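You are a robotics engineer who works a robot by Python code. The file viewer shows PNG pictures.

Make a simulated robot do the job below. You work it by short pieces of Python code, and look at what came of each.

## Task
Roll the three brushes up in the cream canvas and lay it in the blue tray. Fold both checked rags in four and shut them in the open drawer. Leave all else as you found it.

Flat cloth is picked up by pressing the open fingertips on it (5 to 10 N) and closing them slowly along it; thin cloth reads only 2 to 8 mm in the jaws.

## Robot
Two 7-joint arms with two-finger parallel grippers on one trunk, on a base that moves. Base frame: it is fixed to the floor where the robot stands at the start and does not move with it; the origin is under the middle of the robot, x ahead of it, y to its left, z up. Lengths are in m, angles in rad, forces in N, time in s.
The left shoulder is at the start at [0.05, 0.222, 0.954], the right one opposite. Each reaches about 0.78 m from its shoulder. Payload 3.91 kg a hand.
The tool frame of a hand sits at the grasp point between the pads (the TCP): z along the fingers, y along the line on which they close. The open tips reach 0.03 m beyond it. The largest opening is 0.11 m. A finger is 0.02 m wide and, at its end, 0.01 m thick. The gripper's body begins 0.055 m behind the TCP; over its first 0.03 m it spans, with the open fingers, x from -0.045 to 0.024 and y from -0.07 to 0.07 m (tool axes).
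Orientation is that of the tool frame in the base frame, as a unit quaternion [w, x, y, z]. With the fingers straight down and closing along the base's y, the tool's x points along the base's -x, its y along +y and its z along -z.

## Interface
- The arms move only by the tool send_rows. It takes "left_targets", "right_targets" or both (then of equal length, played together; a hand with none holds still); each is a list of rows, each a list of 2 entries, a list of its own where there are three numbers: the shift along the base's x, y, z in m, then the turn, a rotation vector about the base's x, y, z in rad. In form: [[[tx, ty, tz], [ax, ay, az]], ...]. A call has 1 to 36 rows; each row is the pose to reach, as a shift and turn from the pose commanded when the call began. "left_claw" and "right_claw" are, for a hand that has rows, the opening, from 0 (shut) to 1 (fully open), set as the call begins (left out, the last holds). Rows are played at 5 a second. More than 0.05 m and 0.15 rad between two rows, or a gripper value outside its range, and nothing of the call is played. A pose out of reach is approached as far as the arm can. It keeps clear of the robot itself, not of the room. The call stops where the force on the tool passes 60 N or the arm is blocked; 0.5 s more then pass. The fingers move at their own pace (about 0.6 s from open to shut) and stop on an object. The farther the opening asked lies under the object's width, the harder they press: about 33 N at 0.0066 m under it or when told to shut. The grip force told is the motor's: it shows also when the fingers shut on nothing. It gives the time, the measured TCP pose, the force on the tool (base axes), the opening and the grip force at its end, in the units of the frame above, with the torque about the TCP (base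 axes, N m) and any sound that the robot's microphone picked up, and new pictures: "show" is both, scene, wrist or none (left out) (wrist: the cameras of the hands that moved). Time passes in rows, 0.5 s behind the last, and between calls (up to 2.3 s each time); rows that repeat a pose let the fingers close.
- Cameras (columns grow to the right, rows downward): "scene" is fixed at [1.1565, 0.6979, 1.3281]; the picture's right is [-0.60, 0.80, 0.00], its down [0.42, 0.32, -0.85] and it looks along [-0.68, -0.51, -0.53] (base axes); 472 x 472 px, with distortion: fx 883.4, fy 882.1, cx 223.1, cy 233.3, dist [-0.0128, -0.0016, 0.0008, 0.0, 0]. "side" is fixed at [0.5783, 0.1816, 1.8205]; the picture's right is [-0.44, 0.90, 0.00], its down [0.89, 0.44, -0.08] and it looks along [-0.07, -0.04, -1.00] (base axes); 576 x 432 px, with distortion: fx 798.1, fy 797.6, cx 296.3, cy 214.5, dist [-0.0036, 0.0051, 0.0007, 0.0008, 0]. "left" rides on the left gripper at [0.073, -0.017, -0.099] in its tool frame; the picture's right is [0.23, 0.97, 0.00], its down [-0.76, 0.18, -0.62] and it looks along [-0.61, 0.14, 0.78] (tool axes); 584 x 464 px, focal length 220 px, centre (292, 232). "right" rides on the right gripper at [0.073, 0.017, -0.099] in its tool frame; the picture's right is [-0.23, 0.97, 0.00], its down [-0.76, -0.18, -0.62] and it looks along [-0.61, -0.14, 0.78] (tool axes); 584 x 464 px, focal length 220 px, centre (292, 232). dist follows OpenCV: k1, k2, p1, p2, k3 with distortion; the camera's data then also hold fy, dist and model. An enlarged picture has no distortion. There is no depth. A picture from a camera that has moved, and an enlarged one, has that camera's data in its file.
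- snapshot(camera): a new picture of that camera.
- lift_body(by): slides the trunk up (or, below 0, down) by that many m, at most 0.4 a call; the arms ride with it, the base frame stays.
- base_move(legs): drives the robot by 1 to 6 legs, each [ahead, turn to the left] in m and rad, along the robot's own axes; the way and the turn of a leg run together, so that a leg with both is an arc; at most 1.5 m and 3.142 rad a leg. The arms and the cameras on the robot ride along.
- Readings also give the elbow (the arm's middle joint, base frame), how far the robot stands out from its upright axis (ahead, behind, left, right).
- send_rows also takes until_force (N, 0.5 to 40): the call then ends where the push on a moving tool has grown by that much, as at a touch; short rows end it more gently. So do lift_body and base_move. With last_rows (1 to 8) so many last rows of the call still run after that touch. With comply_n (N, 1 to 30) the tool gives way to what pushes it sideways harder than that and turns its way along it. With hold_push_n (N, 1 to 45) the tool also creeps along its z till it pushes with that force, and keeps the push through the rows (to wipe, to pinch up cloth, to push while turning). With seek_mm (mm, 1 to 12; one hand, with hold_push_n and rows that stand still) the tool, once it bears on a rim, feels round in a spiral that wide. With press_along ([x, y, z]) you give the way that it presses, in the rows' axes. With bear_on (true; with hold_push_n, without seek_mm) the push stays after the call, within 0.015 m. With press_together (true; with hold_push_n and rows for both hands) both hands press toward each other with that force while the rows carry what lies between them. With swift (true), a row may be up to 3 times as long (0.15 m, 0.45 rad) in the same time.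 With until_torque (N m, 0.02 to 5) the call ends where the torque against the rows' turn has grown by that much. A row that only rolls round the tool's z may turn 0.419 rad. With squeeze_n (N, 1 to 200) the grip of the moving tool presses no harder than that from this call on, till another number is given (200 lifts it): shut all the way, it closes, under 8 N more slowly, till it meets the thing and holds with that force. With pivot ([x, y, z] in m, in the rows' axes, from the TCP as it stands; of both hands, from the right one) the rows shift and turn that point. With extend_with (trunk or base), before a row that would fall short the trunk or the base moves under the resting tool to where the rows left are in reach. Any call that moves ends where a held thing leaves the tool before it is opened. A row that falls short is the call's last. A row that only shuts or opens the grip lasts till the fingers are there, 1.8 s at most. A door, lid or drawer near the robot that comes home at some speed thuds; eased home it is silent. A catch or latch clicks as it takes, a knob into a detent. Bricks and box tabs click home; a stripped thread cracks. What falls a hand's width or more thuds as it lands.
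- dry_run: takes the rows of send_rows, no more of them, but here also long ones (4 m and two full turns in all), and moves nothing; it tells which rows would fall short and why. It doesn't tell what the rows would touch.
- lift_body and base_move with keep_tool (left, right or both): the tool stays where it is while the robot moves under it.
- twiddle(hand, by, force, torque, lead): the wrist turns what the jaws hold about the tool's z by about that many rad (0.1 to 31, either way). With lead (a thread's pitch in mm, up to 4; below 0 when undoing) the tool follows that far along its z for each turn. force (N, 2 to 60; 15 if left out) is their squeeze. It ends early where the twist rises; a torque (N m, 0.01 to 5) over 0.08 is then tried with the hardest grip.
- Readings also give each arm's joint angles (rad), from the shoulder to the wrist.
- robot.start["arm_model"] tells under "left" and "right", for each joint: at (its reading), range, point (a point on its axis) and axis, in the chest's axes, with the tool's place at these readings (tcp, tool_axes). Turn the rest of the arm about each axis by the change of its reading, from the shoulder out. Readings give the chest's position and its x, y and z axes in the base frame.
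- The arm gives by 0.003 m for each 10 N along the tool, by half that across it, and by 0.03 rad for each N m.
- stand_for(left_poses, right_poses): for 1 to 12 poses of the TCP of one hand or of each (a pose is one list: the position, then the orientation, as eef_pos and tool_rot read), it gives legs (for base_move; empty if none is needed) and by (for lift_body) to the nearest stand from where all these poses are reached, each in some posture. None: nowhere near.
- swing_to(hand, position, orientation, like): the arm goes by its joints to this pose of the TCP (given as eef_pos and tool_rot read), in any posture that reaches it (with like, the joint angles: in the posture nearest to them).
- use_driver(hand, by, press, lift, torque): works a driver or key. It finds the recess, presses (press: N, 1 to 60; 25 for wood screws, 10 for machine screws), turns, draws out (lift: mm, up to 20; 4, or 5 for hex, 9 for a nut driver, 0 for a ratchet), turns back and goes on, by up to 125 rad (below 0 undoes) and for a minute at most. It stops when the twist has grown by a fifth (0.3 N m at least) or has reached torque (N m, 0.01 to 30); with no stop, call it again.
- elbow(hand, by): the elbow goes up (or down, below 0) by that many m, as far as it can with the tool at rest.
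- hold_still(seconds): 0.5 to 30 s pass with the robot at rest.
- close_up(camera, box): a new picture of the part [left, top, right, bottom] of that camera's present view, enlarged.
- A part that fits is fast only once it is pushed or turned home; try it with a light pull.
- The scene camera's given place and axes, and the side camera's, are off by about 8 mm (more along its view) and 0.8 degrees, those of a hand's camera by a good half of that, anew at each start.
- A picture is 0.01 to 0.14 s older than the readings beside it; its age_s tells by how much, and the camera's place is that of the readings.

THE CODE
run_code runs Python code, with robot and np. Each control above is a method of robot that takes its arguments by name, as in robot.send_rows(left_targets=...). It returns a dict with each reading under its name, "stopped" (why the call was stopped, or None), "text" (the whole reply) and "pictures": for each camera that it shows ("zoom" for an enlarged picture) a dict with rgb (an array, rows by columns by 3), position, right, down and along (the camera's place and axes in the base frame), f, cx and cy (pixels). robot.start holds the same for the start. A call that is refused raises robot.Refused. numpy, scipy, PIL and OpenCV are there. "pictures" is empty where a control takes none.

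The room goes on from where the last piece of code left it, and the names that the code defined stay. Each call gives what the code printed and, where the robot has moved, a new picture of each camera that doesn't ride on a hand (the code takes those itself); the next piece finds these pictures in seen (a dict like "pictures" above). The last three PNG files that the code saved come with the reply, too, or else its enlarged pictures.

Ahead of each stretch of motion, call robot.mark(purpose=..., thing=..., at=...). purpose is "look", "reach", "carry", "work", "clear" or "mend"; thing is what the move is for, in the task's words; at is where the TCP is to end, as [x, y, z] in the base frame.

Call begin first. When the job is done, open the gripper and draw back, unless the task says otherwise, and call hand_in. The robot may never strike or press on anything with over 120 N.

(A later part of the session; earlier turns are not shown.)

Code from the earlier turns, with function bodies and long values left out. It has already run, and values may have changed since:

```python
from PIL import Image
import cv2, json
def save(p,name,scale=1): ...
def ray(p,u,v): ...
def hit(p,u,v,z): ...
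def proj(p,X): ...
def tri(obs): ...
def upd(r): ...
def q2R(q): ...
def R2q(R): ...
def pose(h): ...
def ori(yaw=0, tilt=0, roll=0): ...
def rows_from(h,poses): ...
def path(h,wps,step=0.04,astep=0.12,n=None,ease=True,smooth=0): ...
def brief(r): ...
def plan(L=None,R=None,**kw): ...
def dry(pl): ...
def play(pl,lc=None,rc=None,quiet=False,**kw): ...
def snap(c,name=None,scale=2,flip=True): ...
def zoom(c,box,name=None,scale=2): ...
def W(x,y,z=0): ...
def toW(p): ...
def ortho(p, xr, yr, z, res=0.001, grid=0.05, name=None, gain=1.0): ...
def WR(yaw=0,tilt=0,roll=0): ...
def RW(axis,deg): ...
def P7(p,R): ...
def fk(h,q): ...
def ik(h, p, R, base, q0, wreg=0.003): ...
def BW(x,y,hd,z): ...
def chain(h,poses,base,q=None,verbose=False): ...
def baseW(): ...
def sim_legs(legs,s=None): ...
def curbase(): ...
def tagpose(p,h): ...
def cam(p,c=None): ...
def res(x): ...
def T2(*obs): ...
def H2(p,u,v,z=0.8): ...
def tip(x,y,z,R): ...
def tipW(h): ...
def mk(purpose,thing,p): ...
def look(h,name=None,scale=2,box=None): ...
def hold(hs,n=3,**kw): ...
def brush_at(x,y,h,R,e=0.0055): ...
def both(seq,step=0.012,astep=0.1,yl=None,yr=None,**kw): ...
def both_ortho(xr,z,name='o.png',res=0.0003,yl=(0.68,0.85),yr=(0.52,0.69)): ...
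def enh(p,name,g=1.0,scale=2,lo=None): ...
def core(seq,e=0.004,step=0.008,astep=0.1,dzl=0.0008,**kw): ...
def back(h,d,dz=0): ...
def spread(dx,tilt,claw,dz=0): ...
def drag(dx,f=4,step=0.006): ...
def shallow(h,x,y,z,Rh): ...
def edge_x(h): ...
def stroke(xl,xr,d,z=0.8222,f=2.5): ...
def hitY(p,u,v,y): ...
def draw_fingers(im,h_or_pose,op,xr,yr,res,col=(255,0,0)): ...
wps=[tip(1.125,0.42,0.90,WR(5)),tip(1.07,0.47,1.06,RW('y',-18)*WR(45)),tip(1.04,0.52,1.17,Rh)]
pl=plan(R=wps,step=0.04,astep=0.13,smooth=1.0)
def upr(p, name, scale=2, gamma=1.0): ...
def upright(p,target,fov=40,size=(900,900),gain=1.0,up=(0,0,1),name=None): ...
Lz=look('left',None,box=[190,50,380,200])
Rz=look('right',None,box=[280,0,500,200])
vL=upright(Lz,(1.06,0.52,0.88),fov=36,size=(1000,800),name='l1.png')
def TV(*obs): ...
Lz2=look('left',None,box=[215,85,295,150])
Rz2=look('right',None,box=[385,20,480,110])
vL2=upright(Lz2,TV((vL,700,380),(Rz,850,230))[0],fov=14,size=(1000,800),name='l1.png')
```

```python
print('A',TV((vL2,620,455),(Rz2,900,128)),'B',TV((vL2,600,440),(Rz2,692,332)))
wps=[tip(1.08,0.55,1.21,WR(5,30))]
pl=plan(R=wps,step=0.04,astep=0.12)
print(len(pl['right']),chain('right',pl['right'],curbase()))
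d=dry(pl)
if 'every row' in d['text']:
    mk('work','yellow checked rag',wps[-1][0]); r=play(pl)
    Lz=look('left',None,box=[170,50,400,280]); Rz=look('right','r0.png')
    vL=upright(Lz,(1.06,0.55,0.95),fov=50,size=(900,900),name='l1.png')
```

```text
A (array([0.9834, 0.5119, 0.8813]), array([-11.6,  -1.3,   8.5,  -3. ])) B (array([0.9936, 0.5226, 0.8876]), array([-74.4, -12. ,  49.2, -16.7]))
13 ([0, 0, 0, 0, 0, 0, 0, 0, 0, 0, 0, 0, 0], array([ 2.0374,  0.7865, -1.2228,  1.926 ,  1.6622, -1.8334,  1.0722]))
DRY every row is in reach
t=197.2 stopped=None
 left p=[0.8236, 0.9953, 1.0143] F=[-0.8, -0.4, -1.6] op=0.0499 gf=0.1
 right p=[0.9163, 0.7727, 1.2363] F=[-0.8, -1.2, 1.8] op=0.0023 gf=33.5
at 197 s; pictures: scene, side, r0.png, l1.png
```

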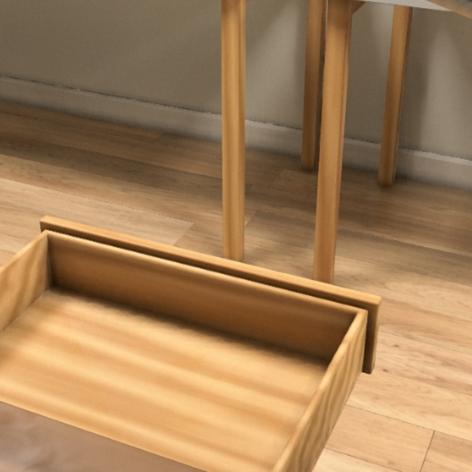

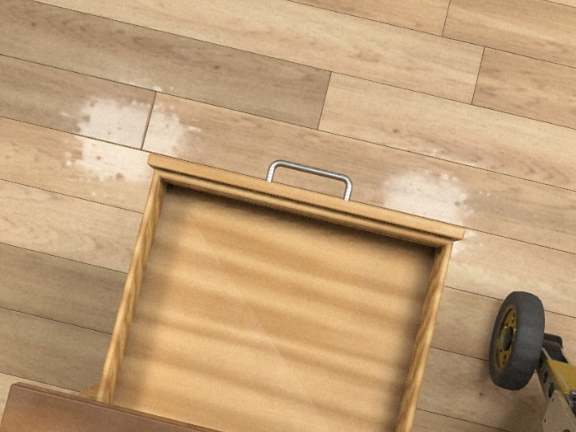

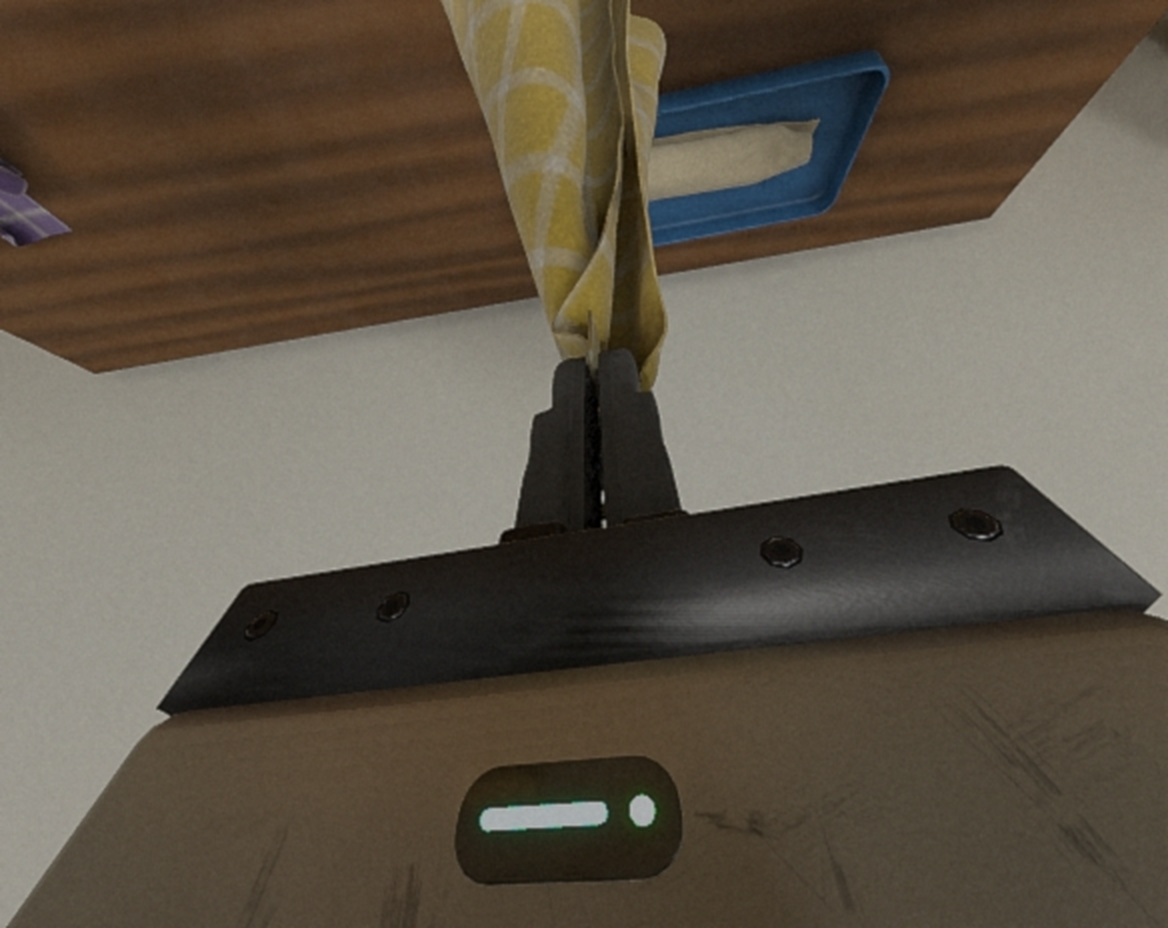

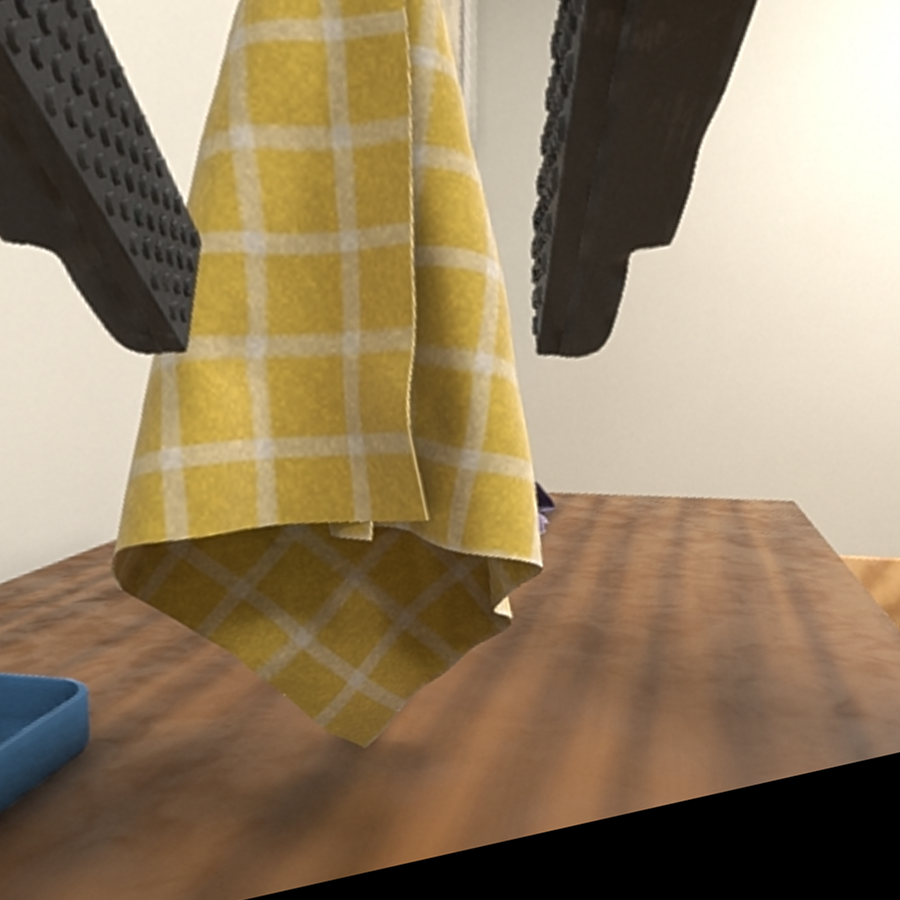

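```python
Rz=look('right',None,box=[230,0,380,120]); enh(Rz,'r1.png',0.7)
Lz2=look('left',None,box=[260,100,350,180])
vL2=upright(Lz2,(1.04,0.58,0.93),fov=20,size=(1000,800),name='l1.png')
def epi(v,u,w,p2,ds=np.linspace(0.25,0.42,18)):
    d=ray(v,u,w); out=[]
    for s in ds:
        X=v['position']+s*d; out.append((np.round(toW(X),3),np.round(proj(cam(p2),X)*2)))
    return out
for u,w in((408,10),(412,150),(415,340)):
    print([ (tuple(a),tuple(b)) for a,b in epi(vL,u,w,Rz,np.linspace(0.30,0.36,4))])
```

```text
[((np.float64(1.057), np.float64(0.625), np.float64(1.084)), (np.float64(1121.0), np.float64(101.0))), ((np.float64(1.061), np.float64(0.606), np.float64(1.09)), (np.float64(933.0), np.float64(238.0))), ((np.float64(1.066), np.float64(0.588), np.float64(1.096)), (np.float64(753.0), np.float64(369.0))), ((np.float64(1.071), np.float64(0.569), np.float64(1.102)), (np.float64(579.0), np.float64(495.0)))]
[((np.float64(1.058), np.float64(0.616), np.float64(1.048)), (np.float64(942.0), np.float64(-61.0))), ((np.float64(1.063), np.float64(0.597), np.float64(1.051)), (np.float64(764.0), np.float64(57.0))), ((np.float64(1.067), np.float64(0.577), np.float64(1.055)), (np.float64(594.0), np.float64(169.0))), ((np.float64(1.072), np.float64(0.558), np.float64(1.058)), (np.float64(432.0), np.float64(276.0)))]
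[((np.float64(1.059), np.float64(0.611), np.float64(0.992)), (np.float64(799.0), np.float64(-297.0))), ((np.float64(1.063), np.float64(0.591), np.float64(0.991)), (np.float64(635.0), np.float64(-201.0))), ((np.float64(1.068), np.float64(0.572), np.float64(0.991)), (np.float64(480.0), np.float64(-110.0))), ((np.float64(1.073), np.float64(0.553), np.float64(0.991)), (np.float64(334.0), np.float64(-24.0)))]
at 200 s; pictures: r1.png, l1.png
```

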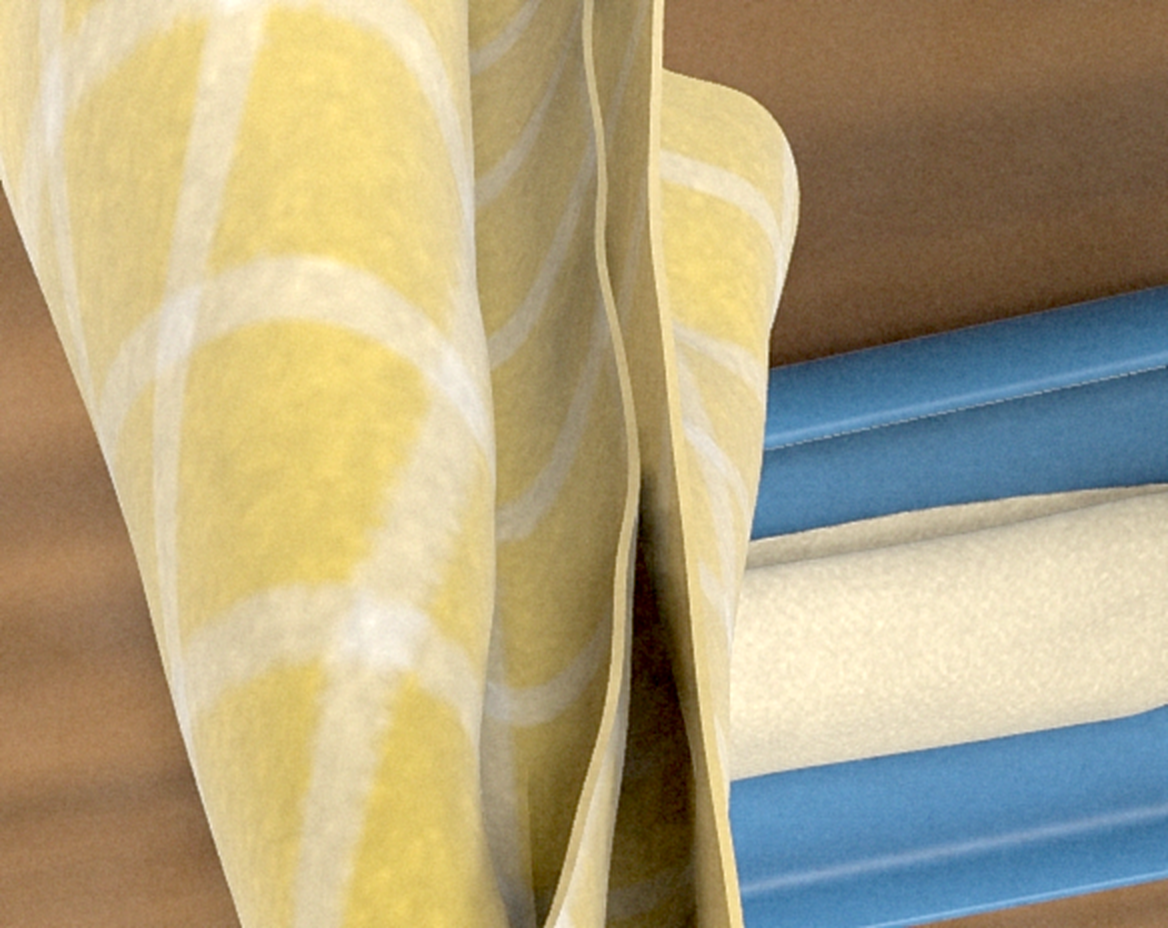

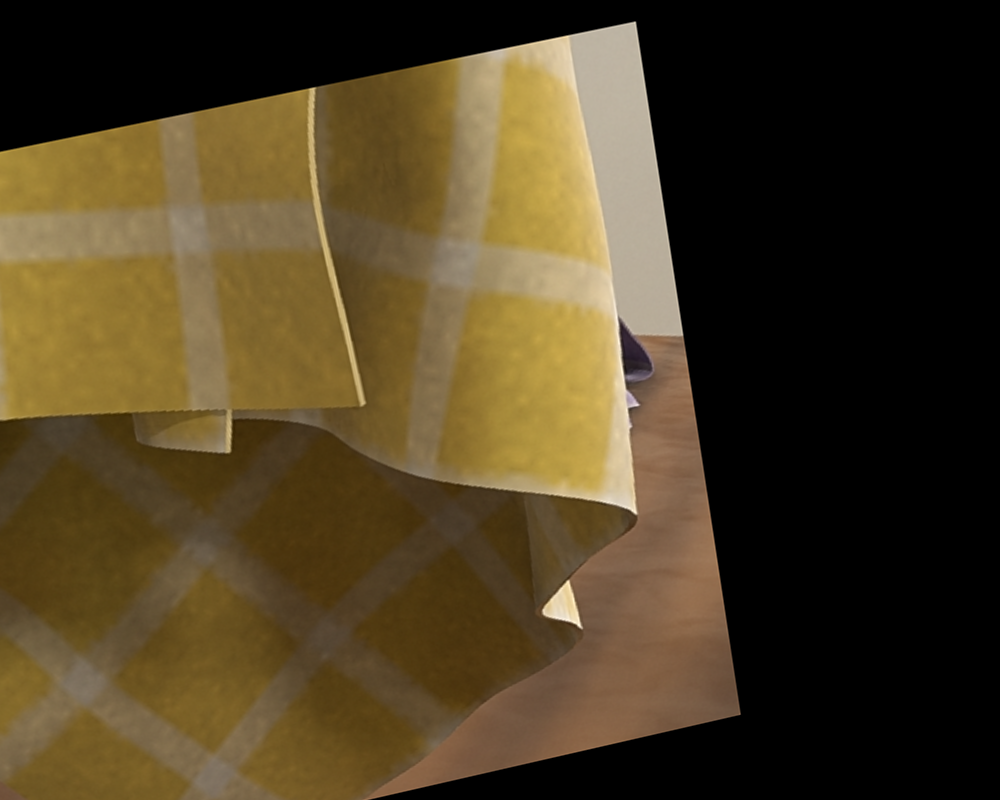

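```python
d=ray(vL,428,518); print('A corner',toW(vL['position']+0.333*d))
Rg=WR(-8,60)
Lw=[tip(1.035,0.72,0.99,WR(-45,61)),tip(1.07,0.642,0.975,Rg)]
Rw=[tip(1.15,0.60,1.21,WR(5,30))]
pl=plan(L=Lw,R=Rw,step=0.035,astep=0.11,smooth=1.0)
print(len(pl['left']))
print(chain('left',pl['left'],curbase(),verbose=True)); print(chain('right',pl['right'],curbase()))
d=dry(pl)
```

```text
A corner [1.0608 0.5837 0.9304]
13
[ 0.79  1.   -0.88  2.26  1.59 -0.77 -0.37] 0 elbow [0.8357 1.1835 1.0401]
[ 0.76  0.98 -0.88  2.33  1.35 -0.76 -0.11] 0 elbow [0.8366 1.1793 1.0324]
[ 0.72  0.93 -0.86  2.39  1.1  -0.82  0.13] 0 elbow [0.8391 1.1697 1.0174]
[ 0.67  0.85 -0.85  2.44  0.87 -0.92  0.32] 0 elbow [0.8432 1.1548 0.9985]
[ 0.65  0.76 -0.86  2.45  0.71 -1.03  0.45] 8 elbow [0.8514 1.1353 0.9812]
[ 0.65  0.66 -0.9   2.45  0.54 -1.16  0.56] 15 elbow [0.8619 1.11   0.9646]
[ 0.65  0.54 -0.96  2.45  0.35 -1.32  0.67] 13 elbow [0.8718 1.0785 0.9481]
[ 0.63  0.42 -1.02  2.45  0.17 -1.47  0.75] 0 elbow [0.8768 1.0476 0.9343]
[ 0.64  0.31 -1.08  2.4   0.03 -1.58  0.81] 0 elbow [0.884  1.014  0.9264]
[ 0.65  0.2  -1.13  2.32 -0.1  -1.68  0.86] 0 elbow [0.8892 0.9817 0.9226]
[ 0.66  0.1  -1.18  2.23 -0.2  -1.76  0.92] 0 elbow [0.8927 0.9509 0.922 ]
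[ 0.67 -0.   -1.21  2.13 -0.29 -1.83  0.97] 0 elbow [0.8945 0.9217 0.9241]
[ 0.68 -0.04 -1.22  2.08 -0.32 -1.85  1.  ] 0 elbow [0.8947 0.9089 0.9257]
([0, 0, 0, 0, 8, 15, 13, 0, 0, 0, 0, 0, 0], array([ 0.6776, -0.0435, -1.2215,  2.0758, -0.3246, -1.8541,  0.9953]))
([0, 0, 0, 0, 0, 0, 0, 0, 0, 0, 0, 0, 0], array([ 2.0566,  0.5683, -1.3685,  1.6376,  1.574 , -1.7165,  0.9914]))
DRY every row is in reach
at 200 s; pictures: scene, side
```

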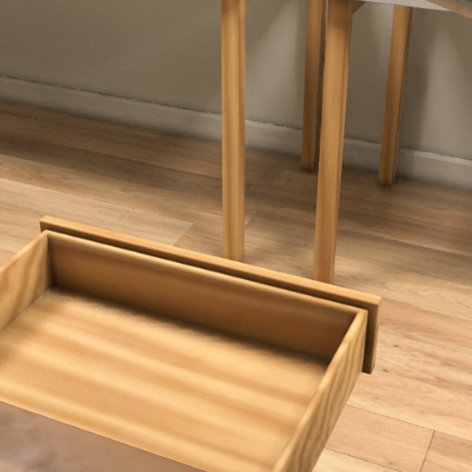

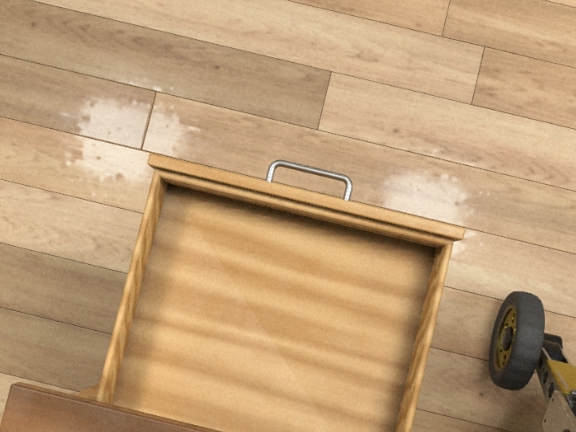

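```python
Rg=WR(-10,74)
Lw=[tip(1.06,0.735,1.02,WR(-45,68)),tip(1.08,0.645,1.02,Rg)]
Rw=[tip(1.16,0.60,1.28,WR(5,30))]
pl=plan(L=Lw,R=Rw,step=0.035,astep=0.11,smooth=1.0)
print(len(pl['left']))
print(chain('left',pl['left'],curbase(),verbose=True)); print(chain('right',pl['right'],curbase()))
d=dry(pl)
```

```text
13
[ 0.79  1.01 -0.87  2.25  1.61 -0.77 -0.39] 0 elbow [0.8349 1.1843 1.0407]
[ 0.77  1.   -0.87  2.31  1.41 -0.73 -0.17] 0 elbow [0.8339 1.1826 1.0362]
[ 0.72  0.96 -0.84  2.36  1.18 -0.74  0.05] 0 elbow [0.8344 1.1766 1.0248]
[ 0.67  0.9  -0.8   2.41  0.96 -0.81  0.25] 0 elbow [0.836  1.1658 1.0081]
[ 0.63  0.83 -0.78  2.45  0.76 -0.91  0.4 ] 0 elbow [0.8391 1.1505 0.9892]
[ 0.6   0.74 -0.78  2.45  0.6  -1.01  0.5 ] 7 elbow [0.8461 1.1301 0.9712]
[ 0.59  0.61 -0.82  2.45  0.4  -1.13  0.59] 11 elbow [0.8554 1.1003 0.9512]
[ 0.58  0.48 -0.89  2.45  0.17 -1.28  0.66] 6 elbow [0.8623 1.0633 0.9315]
[ 0.57  0.35 -0.97  2.43 -0.03 -1.4   0.71] 0 elbow [0.8661 1.0277 0.9178]
[ 0.57  0.23 -1.05  2.37 -0.22 -1.49  0.76] 0 elbow [0.8697 0.9921 0.91  ]
[ 0.57  0.12 -1.12  2.29 -0.38 -1.57  0.8 ] 0 elbow [0.8719 0.9587 0.9068]
[ 0.58  0.02 -1.17  2.19 -0.52 -1.64  0.85] 0 elbow [0.873  0.9272 0.9073]
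[ 0.58 -0.03 -1.19  2.14 -0.57 -1.66  0.88] 0 elbow [0.8731 0.9135 0.9085]
([0, 0, 0, 0, 0, 7, 11, 6, 0, 0, 0, 0, 0], array([ 0.5827, -0.0288, -1.1925,  2.1371, -0.5738, -1.6643,  0.8763]))
([0, 0, 0, 0, 0, 0, 0, 0, 0, 0, 0, 0, 0], array([ 2.1681,  0.4553, -1.3409,  1.361 ,  1.6111, -1.8069,  0.8455]))
DRY every row is in reach
at 200 s; pictures: scene, side
```

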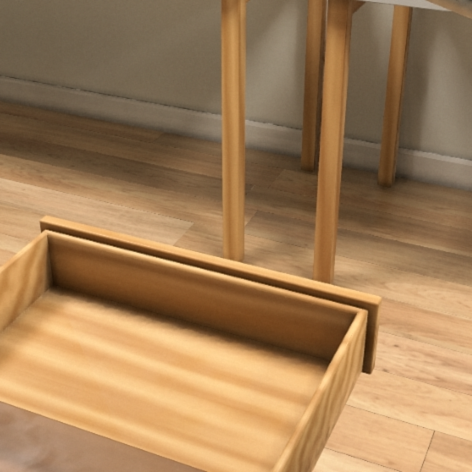

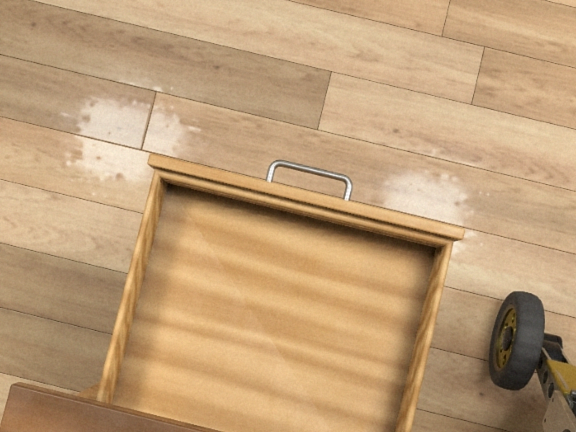

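```python
mk('reach','yellow checked rag',Lw[-1][0])
r=play(pl,lc=0.04/0.11)
print(toW(r['left_elbow']) if 'left_elbow' in r else [k for k in r if 'elbow' in k], r['left_joint angles'], tipW('left'),tipW('right'))
L0=look('left','l0.png')
Lz=look('left',None,box=[190,90,400,280])
vL=upright(Lz,(1.14,0.635,1.02),fov=46,size=(900,900),name='l1.png')
Rz=look('right',None,box=[230,0,380,120]); enh(Rz,'r1.png',0.7)
```

```text
t=202.8 stopped=None
 left p=[0.8798, 0.8685, 1.0282] F=[-1.0, 0.6, -2.0] op=0.0398 gf=0.2
 right p=[0.9827, 0.8394, 1.3055] F=[-1.0, -0.8, 1.2] op=0.0023 gf=33.2
[0.8835 0.919  0.9159] [0.628, -0.01, -1.222, 2.136, -0.543, -1.689, 0.925] [1.0799 0.6451 1.02  ] [1.1603 0.6001 1.2796]
at 204 s; pictures: scene, side, l0.png, l1.png, r1.png
```

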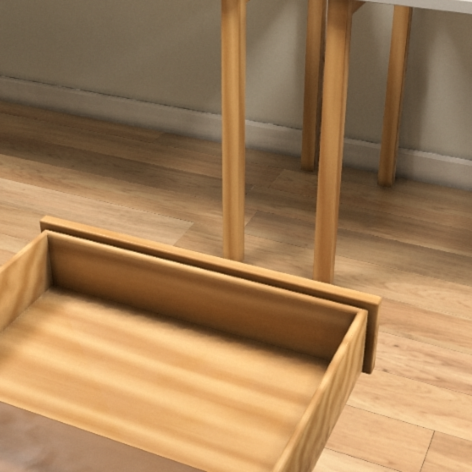

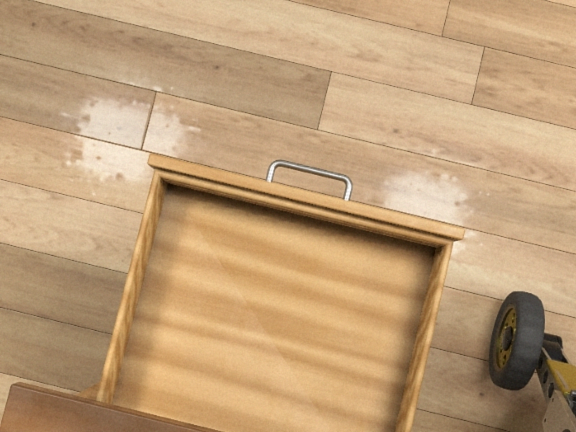

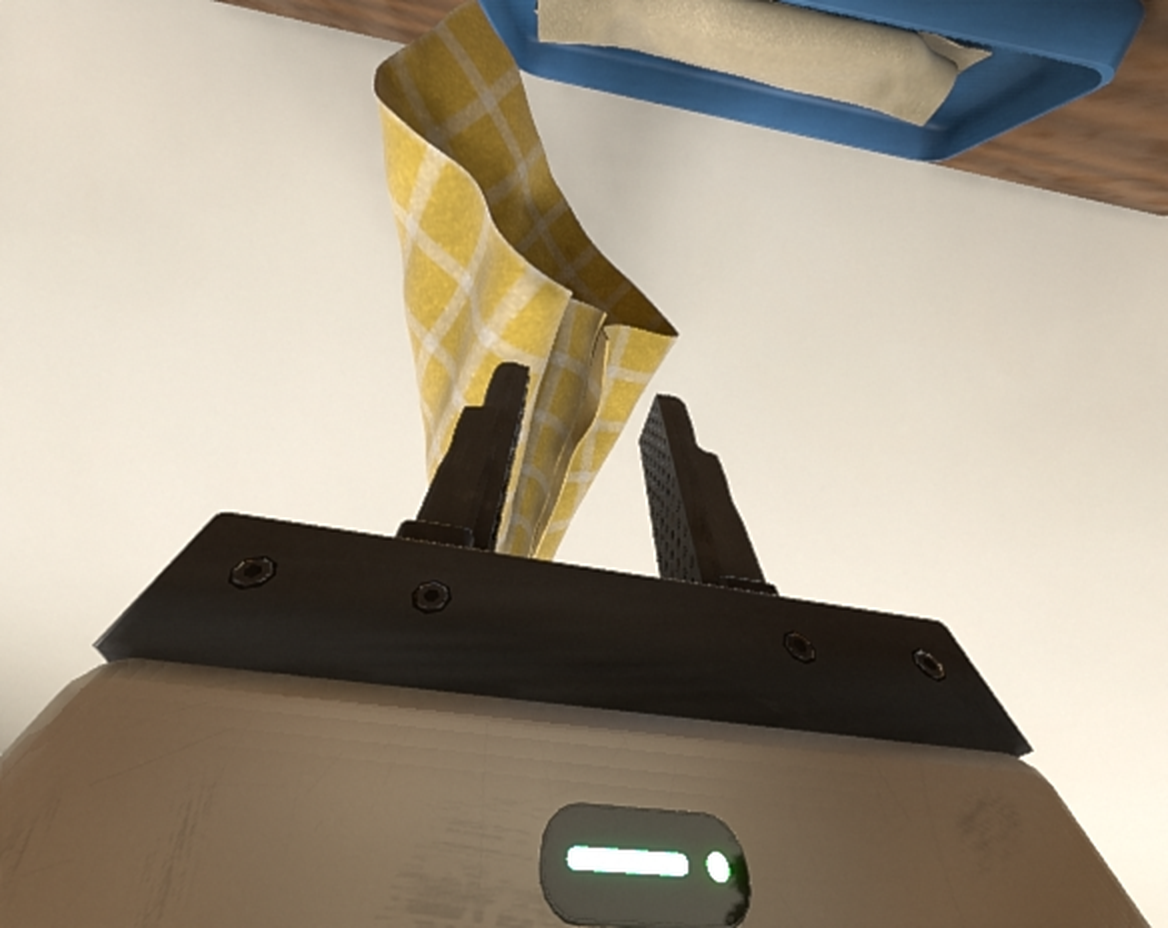

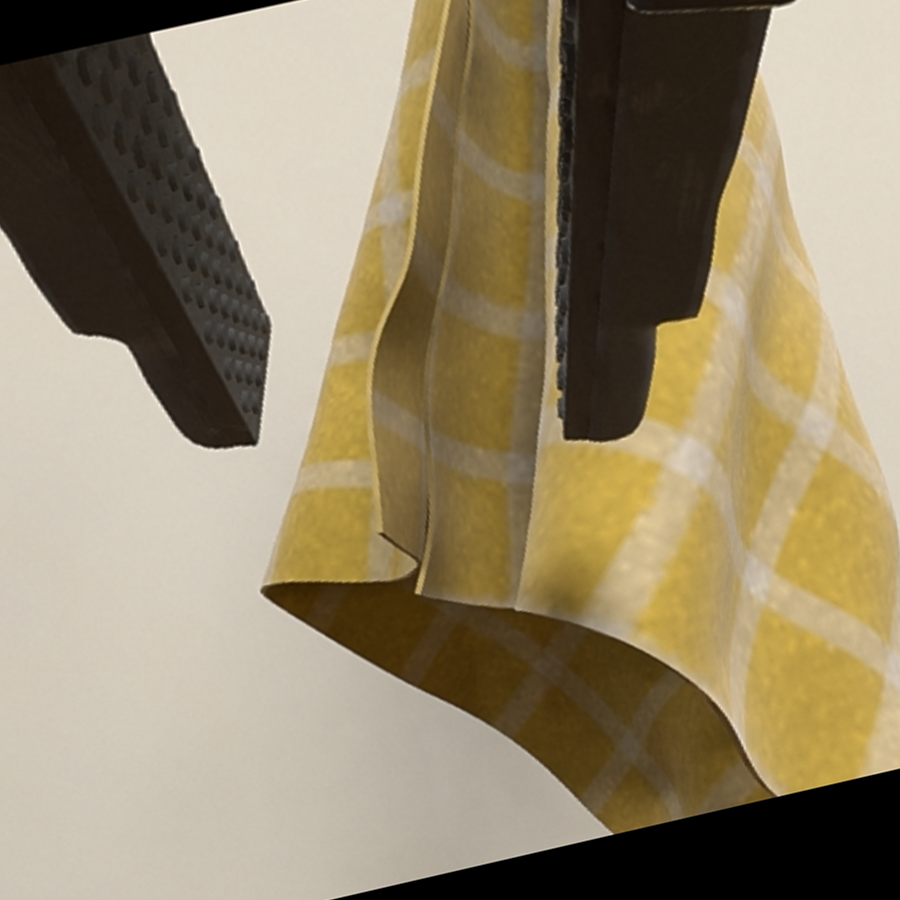

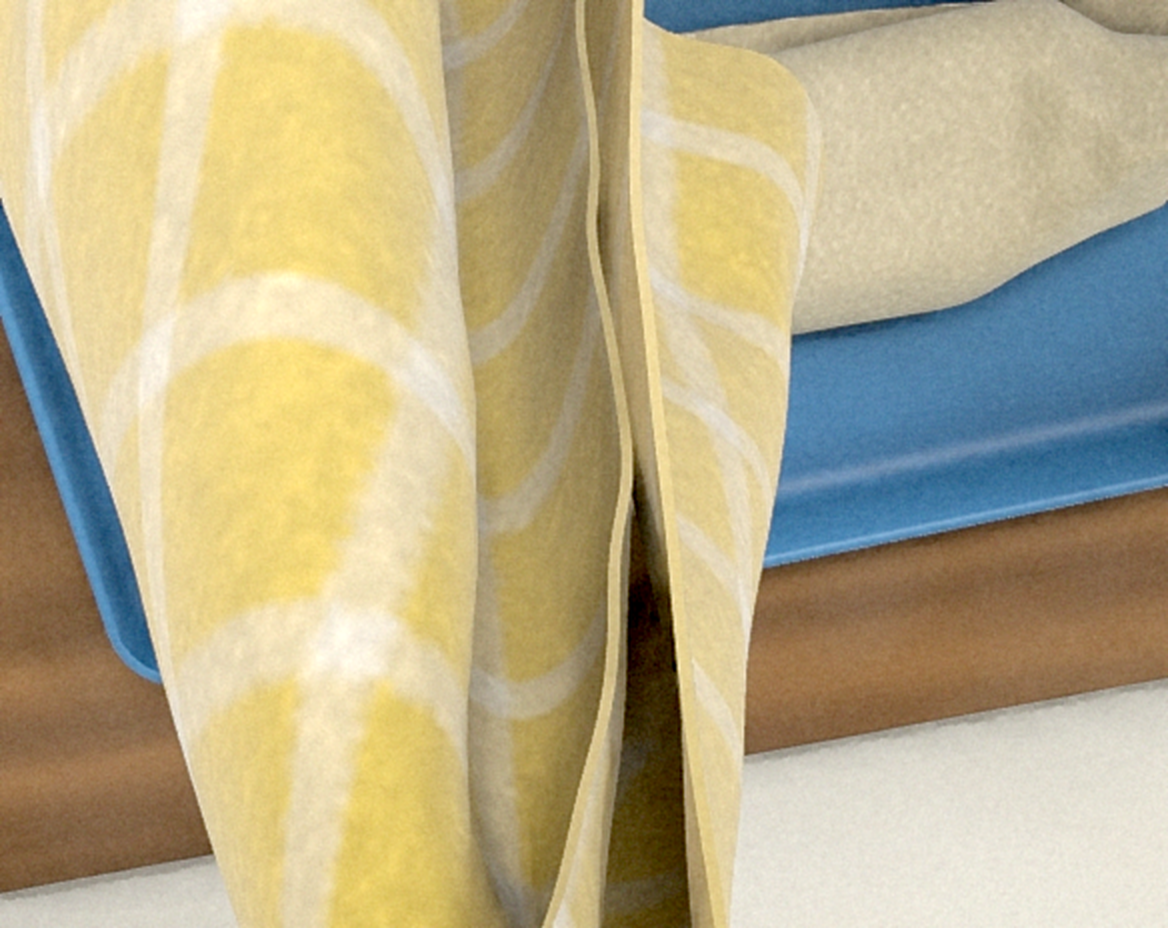

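```python
vOld=dict(vL2); vOld['position']=vL2['position']+(W(1.16,0.60,1.28)-W(1.08,0.55,1.21))
A,e=TV((vOld,363,405),(vL,380,533)); print('A',A,e)
B,e=TV((vOld,231,452),(vL,417,594)); print('B',B,e)
def atx(v,u,w,x):
    o=toW(v['position']); d=toW(v['position']+ray(v,u,w))-o; return np.round(o+d*(x-o[0])/d[0],4)
for u,w in((378,480),(372,400),(385,320),(410,260)): print('A edge',atx(vL,u,w,A[0]+0.005))
for u,w in((428,520),(428,400),(440,280)): print('B edge',atx(vL,u,w,B[0]))
for u,w in((518,605),(535,470),(545,350)): print('bulge',atx(vL,u,w,A[0]-0.02),atx(vL,u,w,A[0]))
print('cam',toW(vL['position']))
```

```text
A [1.1363 0.6487 1.0028] [ 0.4 -3.  -0.5  2.2]
B [1.158  0.6402 0.9929] [-0.1  0.8  0.1 -0.6]
A edge [1.1413 0.649  1.0141]
A edge [1.1413 0.6503 1.03  ]
A edge [1.1413 0.648  1.0465]
A edge [1.1413 0.643  1.0593]
B edge [1.158  0.638  1.0082]
B edge [1.158  0.6381 1.0341]
B edge [1.158  0.6355 1.0611]
bulge [1.1163 0.6256 0.9892] [1.1363 0.6225 0.9899]
bulge [1.1163 0.6224 1.0124] [1.1363 0.6189 1.0157]
bulge [1.1163 0.6203 1.034 ] [1.1363 0.6165 1.0397]
cam [0.9367 0.654  0.983 ]
at 204 s; pictures: none, as the robot has not moved
```

```python
Rg=WR(-10,79)
Lw=[tip(1.122,0.655,1.019,Rg),tip(1.150,0.6525,1.0165,Rg),tip(1.156,0.660,1.0155,Rg),tip(1.168,0.663,1.0145,Rg)]
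pl=plan(L=Lw,step=0.009,astep=0.05)
print(len(pl['left']),chain('left',pl['left'],curbase()))
mk('reach','yellow checked rag',Lw[-1][0])
r=play(pl,lc=0.023/0.11)
print(toW(r['left_elbow']), tipW('left'))
Lz=look('left',None,box=[220,110,380,270])
vL=upright(Lz,(1.155,0.66,1.015),fov=40,size=(900,900),name='l1.png')
Rz=look('right',None,box=[230,0,380,120]); enh(Rz,'r1.png',0.7)
```

```text
12 ([0, 0, 0, 0, 0, 0, 0, 0, 0, 0, 0, 0], array([ 0.7037,  0.1092, -1.1143,  1.9526, -0.4636, -1.3874,  1.0107]))
t=207.1 stopped=None
 left p=[0.9615, 0.9057, 1.0205] F=[-2.1, 0.8, -1.5] op=0.0229 gf=0.0
 right p=[0.9826, 0.8393, 1.3055] F=[-1.0, -0.9, 0.8] op=0.0023 gf=33.1
[0.9019 0.9547 0.931 ] [1.1684 0.6631 1.0147]
at 208 s; pictures: scene, side, l1.png, r1.png
```

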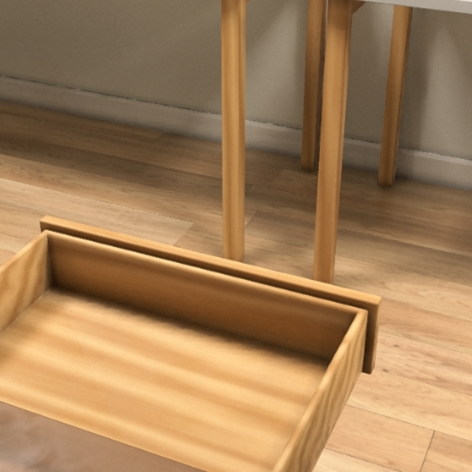

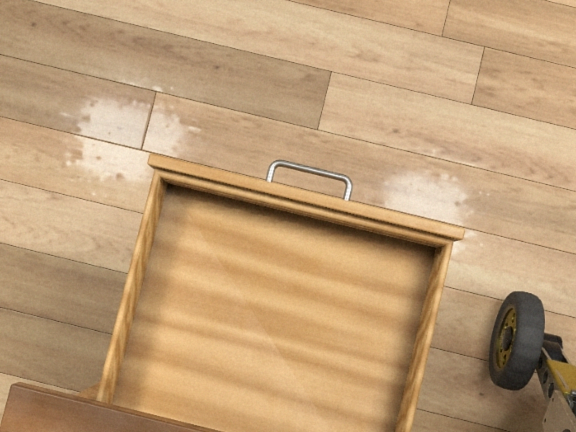

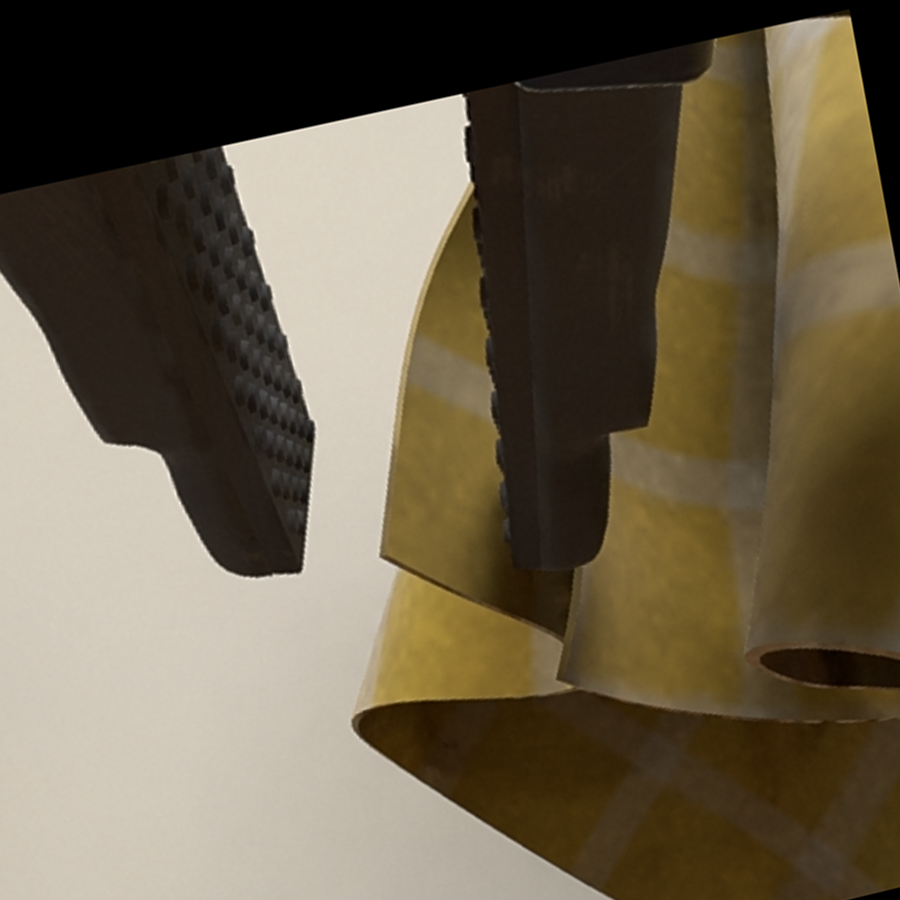

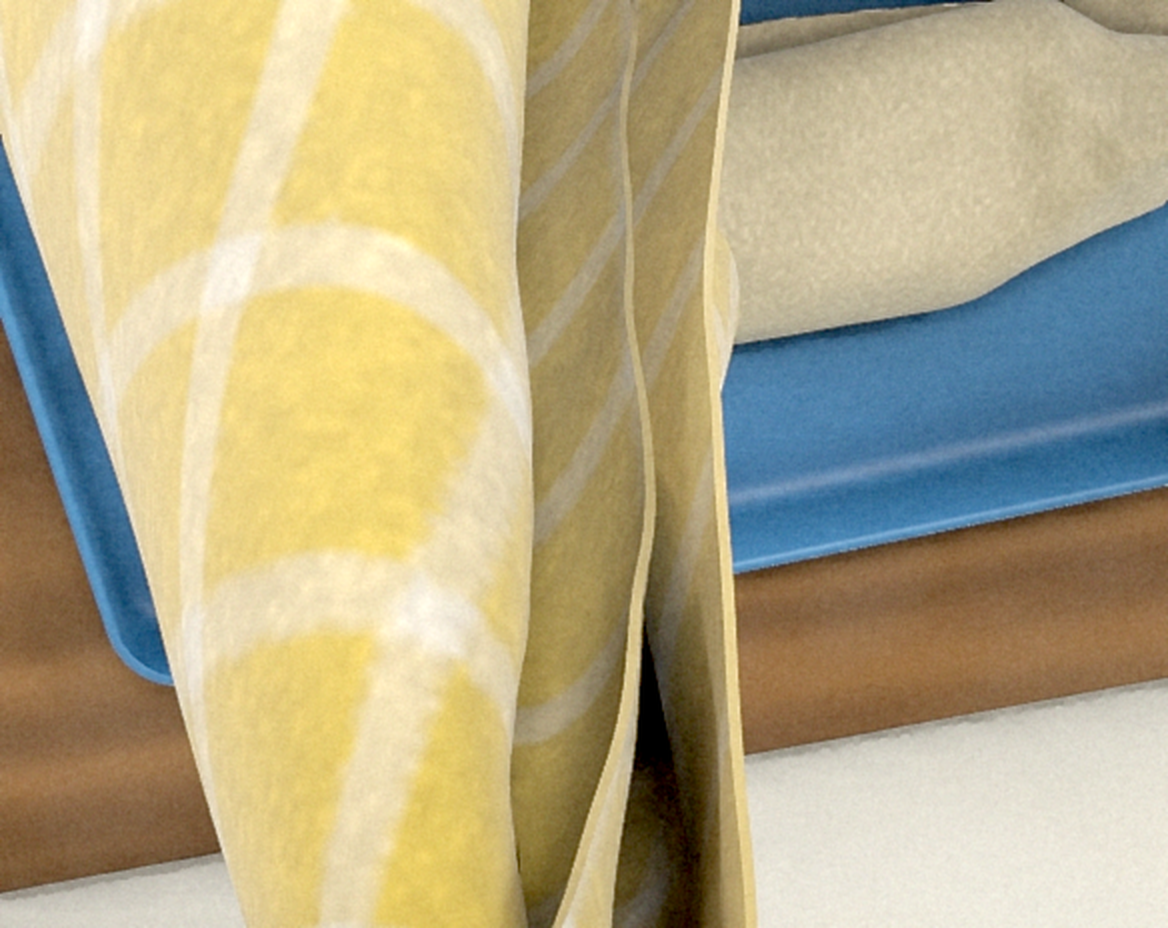

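```python
def atz(v,u,w,z):
    o=toW(v['position']); d=toW(v['position']+ray(v,u,w))-o; return np.round(o+d*(z-o[2])/d[2],4)
def tool(h,Pw):
    p,R=pose(h); return np.round(R.inv().apply(W(*Pw)-p),4)
print('cam',toW(vL['position']))
for z in(1.001,1.003,1.005,1.007):
    a=atz(vL,382,555,z); s=atx(vL,408,358,a[0]+0.002); print(z,a,tool('left',a),'stripe dist',np.linalg.norm(s-a))
print('B',atz(vL,560,680,0.993))
print('finger tip corners',[np.round(proj(vL,pose('left')[0]+pose('left')[1].apply([a,b,0.03]))) for a in(-.01,.01) for b in(-.0115,.0115)])
```

```text
cam [1.0288 0.6712 0.9662]
1.001 [1.1486 0.6674 1.001 ] [0.0174 0.0008 0.0128] stripe dist 0.02311211803362051
1.003 [1.1555 0.6672 1.003 ] [0.0141 0.0018 0.0191] stripe dist 0.024322212070451175
1.005 [1.1624 0.667  1.005 ] [0.0108 0.0028 0.0254] stripe dist 0.02562128021781903
1.007 [1.1693 0.6668 1.007 ] [0.0075 0.0038 0.0317] stripe dist 0.026931394319641314
B [1.1713 0.6457 0.993 ]
finger tip corners [array([510., 419.]), array([326., 425.]), array([512., 564.]), array([313., 569.])]
at 208 s; pictures: none, as the robot has not moved
```

```python
Rg=WR(-32,79)
Lw=[tip(1.185,0.665,1.011,Rg)]
pl=plan(L=Lw,step=0.006,astep=0.07)
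print(len(pl['left']),chain('left',pl['left'],curbase()))
mk('reach','yellow checked rag',Lw[-1][0])
r=play(pl)
print(toW(r['left_elbow']), tipW('left'))
Lz=look('left',None,box=[220,110,380,270])
vL=upright(Lz,(1.17,0.67,1.012),fov=40,size=(900,900),name='l1.png')
Rz=look('right',None,box=[230,0,380,120]); enh(Rz,'r1.png',0.7)
```

```text
7 ([0, 0, 0, 0, 0, 0, 0], array([ 0.7803,  0.3848, -1.0626,  1.9853, -0.0431, -0.9093,  0.898 ]))
t=209.4 stopped=None
 left p=[0.9785, 0.9224, 1.0165] F=[-1.6, -0.6, -0.5] op=0.0229 gf=0.1
 right p=[0.9827, 0.8391, 1.3054] F=[-0.7, -1.1, 1.4] op=0.0023 gf=32.7
[0.9083 1.0364 0.958 ] [1.1847 0.665  1.0108]
at 210 s; pictures: scene, side, l1.png, r1.png
```

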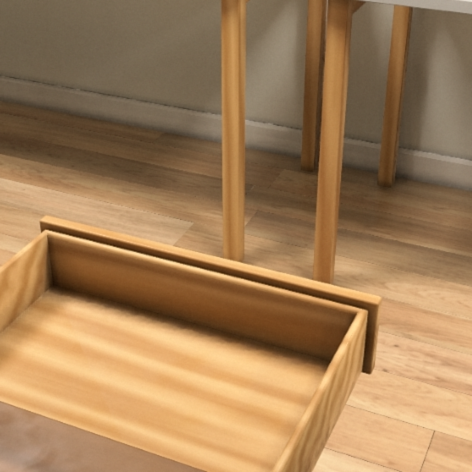

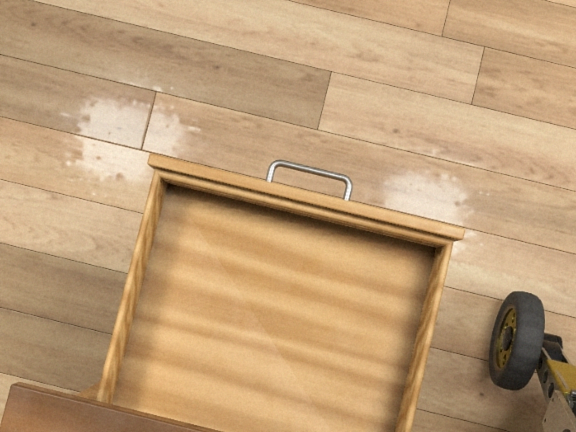

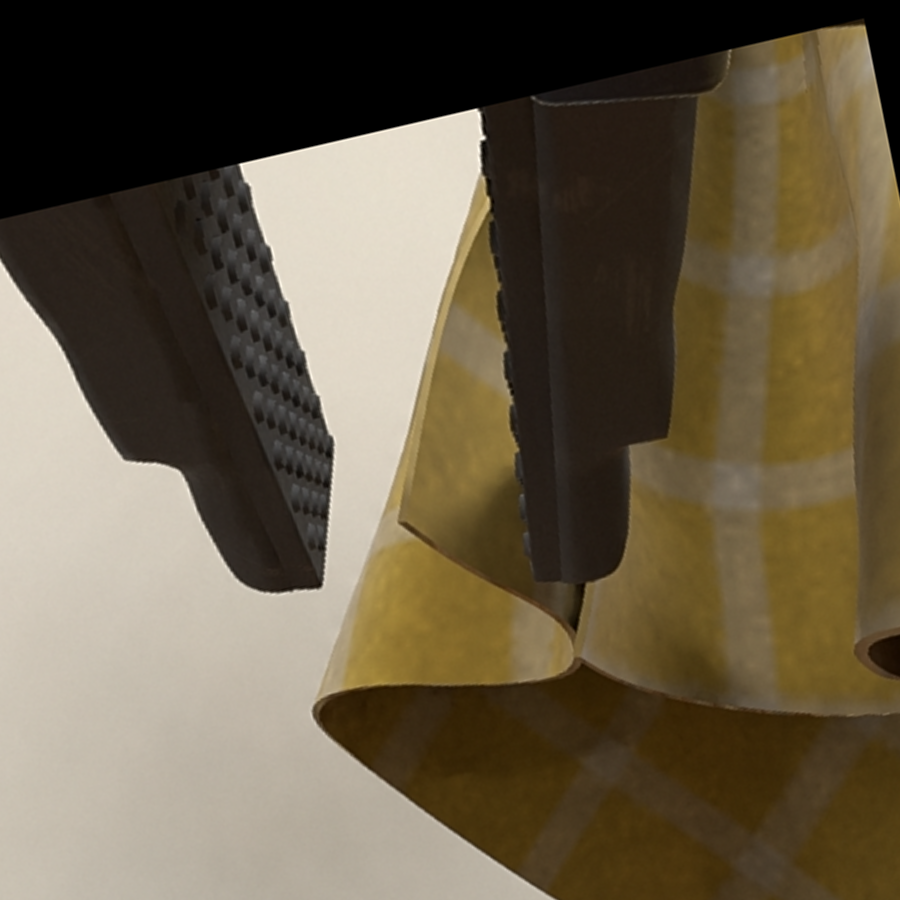

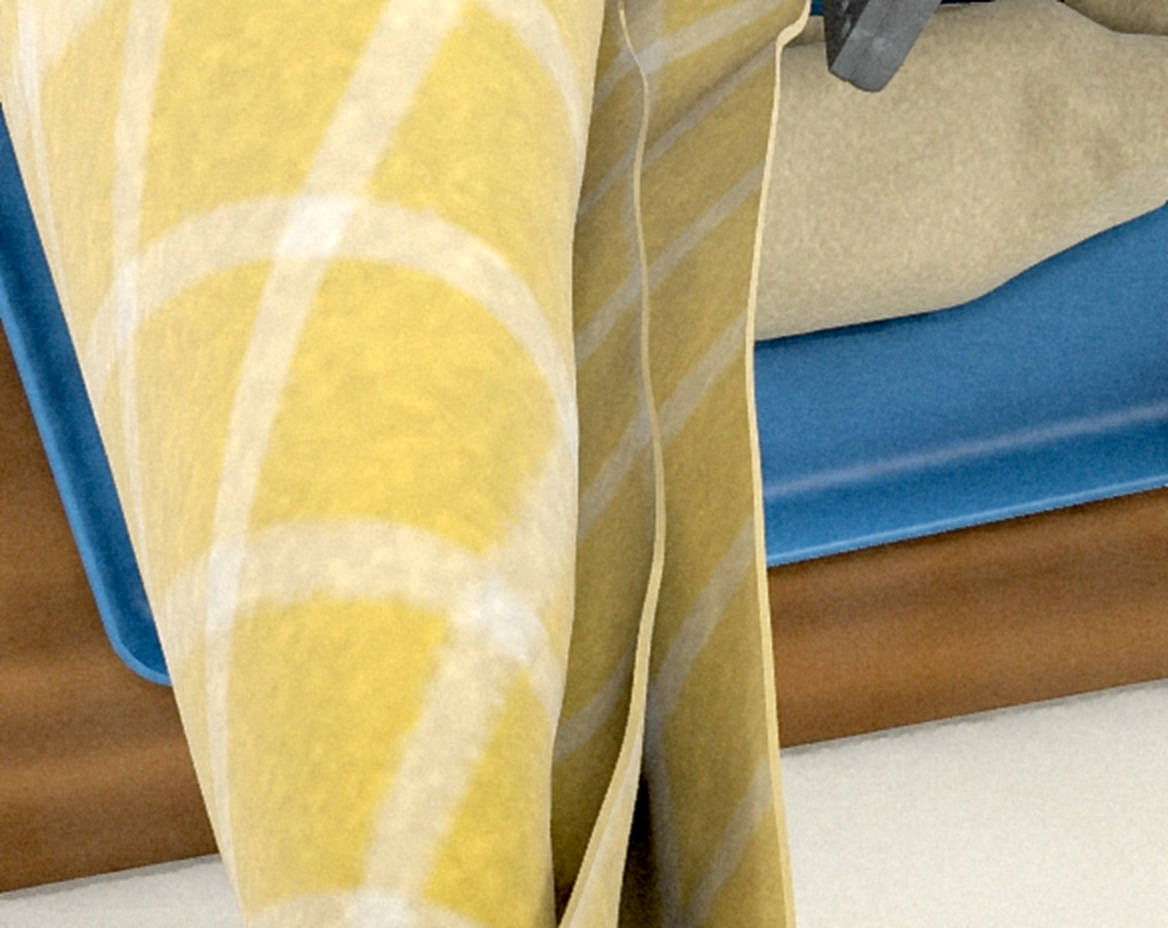

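```python
for z in(0.999,1.001,1.003,1.005,1.007):
    a=atz(vL,400,522,z); ta=tool('left',a)
    d0=np.linalg.norm(W(*a)-vL['position'])
    print(z,a,ta,round(d0,4), np.round(proj(cam(Rz),W(*a))*2))
# edge point seen by both: stripe crossing
for s in(0.125,0.13,0.135,0.14,0.145,0.15):
    X=vL['position']+s*ray(vL,443,322); print(s,np.round(toW(X),4),tool('left',toW(X)),np.round(proj(cam(Rz),X)*2))
Rz2=look('right',None,box=[300,0,360,48]); enh(Rz2,'r1.png',0.7)
```

```text
0.999 [1.1594 0.6804 0.999 ] [ 0.0172 -0.0003  0.0032] 0.1167 [ 851. -313.]
1.001 [1.1648 0.678  1.001 ] [0.0141 0.0005 0.0085] 0.123 [ 834. -246.]
1.003 [1.1703 0.6757 1.003 ] [0.0111 0.0014 0.0139] 0.1292 [ 818. -180.]
1.005 [1.1757 0.6733 1.005 ] [0.008  0.0023 0.0193] 0.1355 [ 802. -118.]
1.007 [1.1811 0.6709 1.007 ] [0.0049 0.0031 0.0247] 0.1417 [787. -58.]
0.125 [1.1576 0.6768 1.0202] [-0.0037 -0.0044 -0.0004] [ 856. -253.]
0.13 [1.1616 0.6749 1.0225] [-0.0068 -0.0039  0.0034] [ 843. -199.]
0.135 [1.1656 0.673  1.0249] [-0.0099 -0.0034  0.0073] [ 830. -146.]
0.14 [1.1696 0.6711 1.0272] [-0.013  -0.0029  0.0112] [818. -94.]
0.145 [1.1736 0.6692 1.0295] [-0.0162 -0.0025  0.015 ] [805. -44.]
0.15 [1.1775 0.6673 1.0319] [-0.0193 -0.002   0.0189] [794.   5.]
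at 210 s; pictures: r1.png
```

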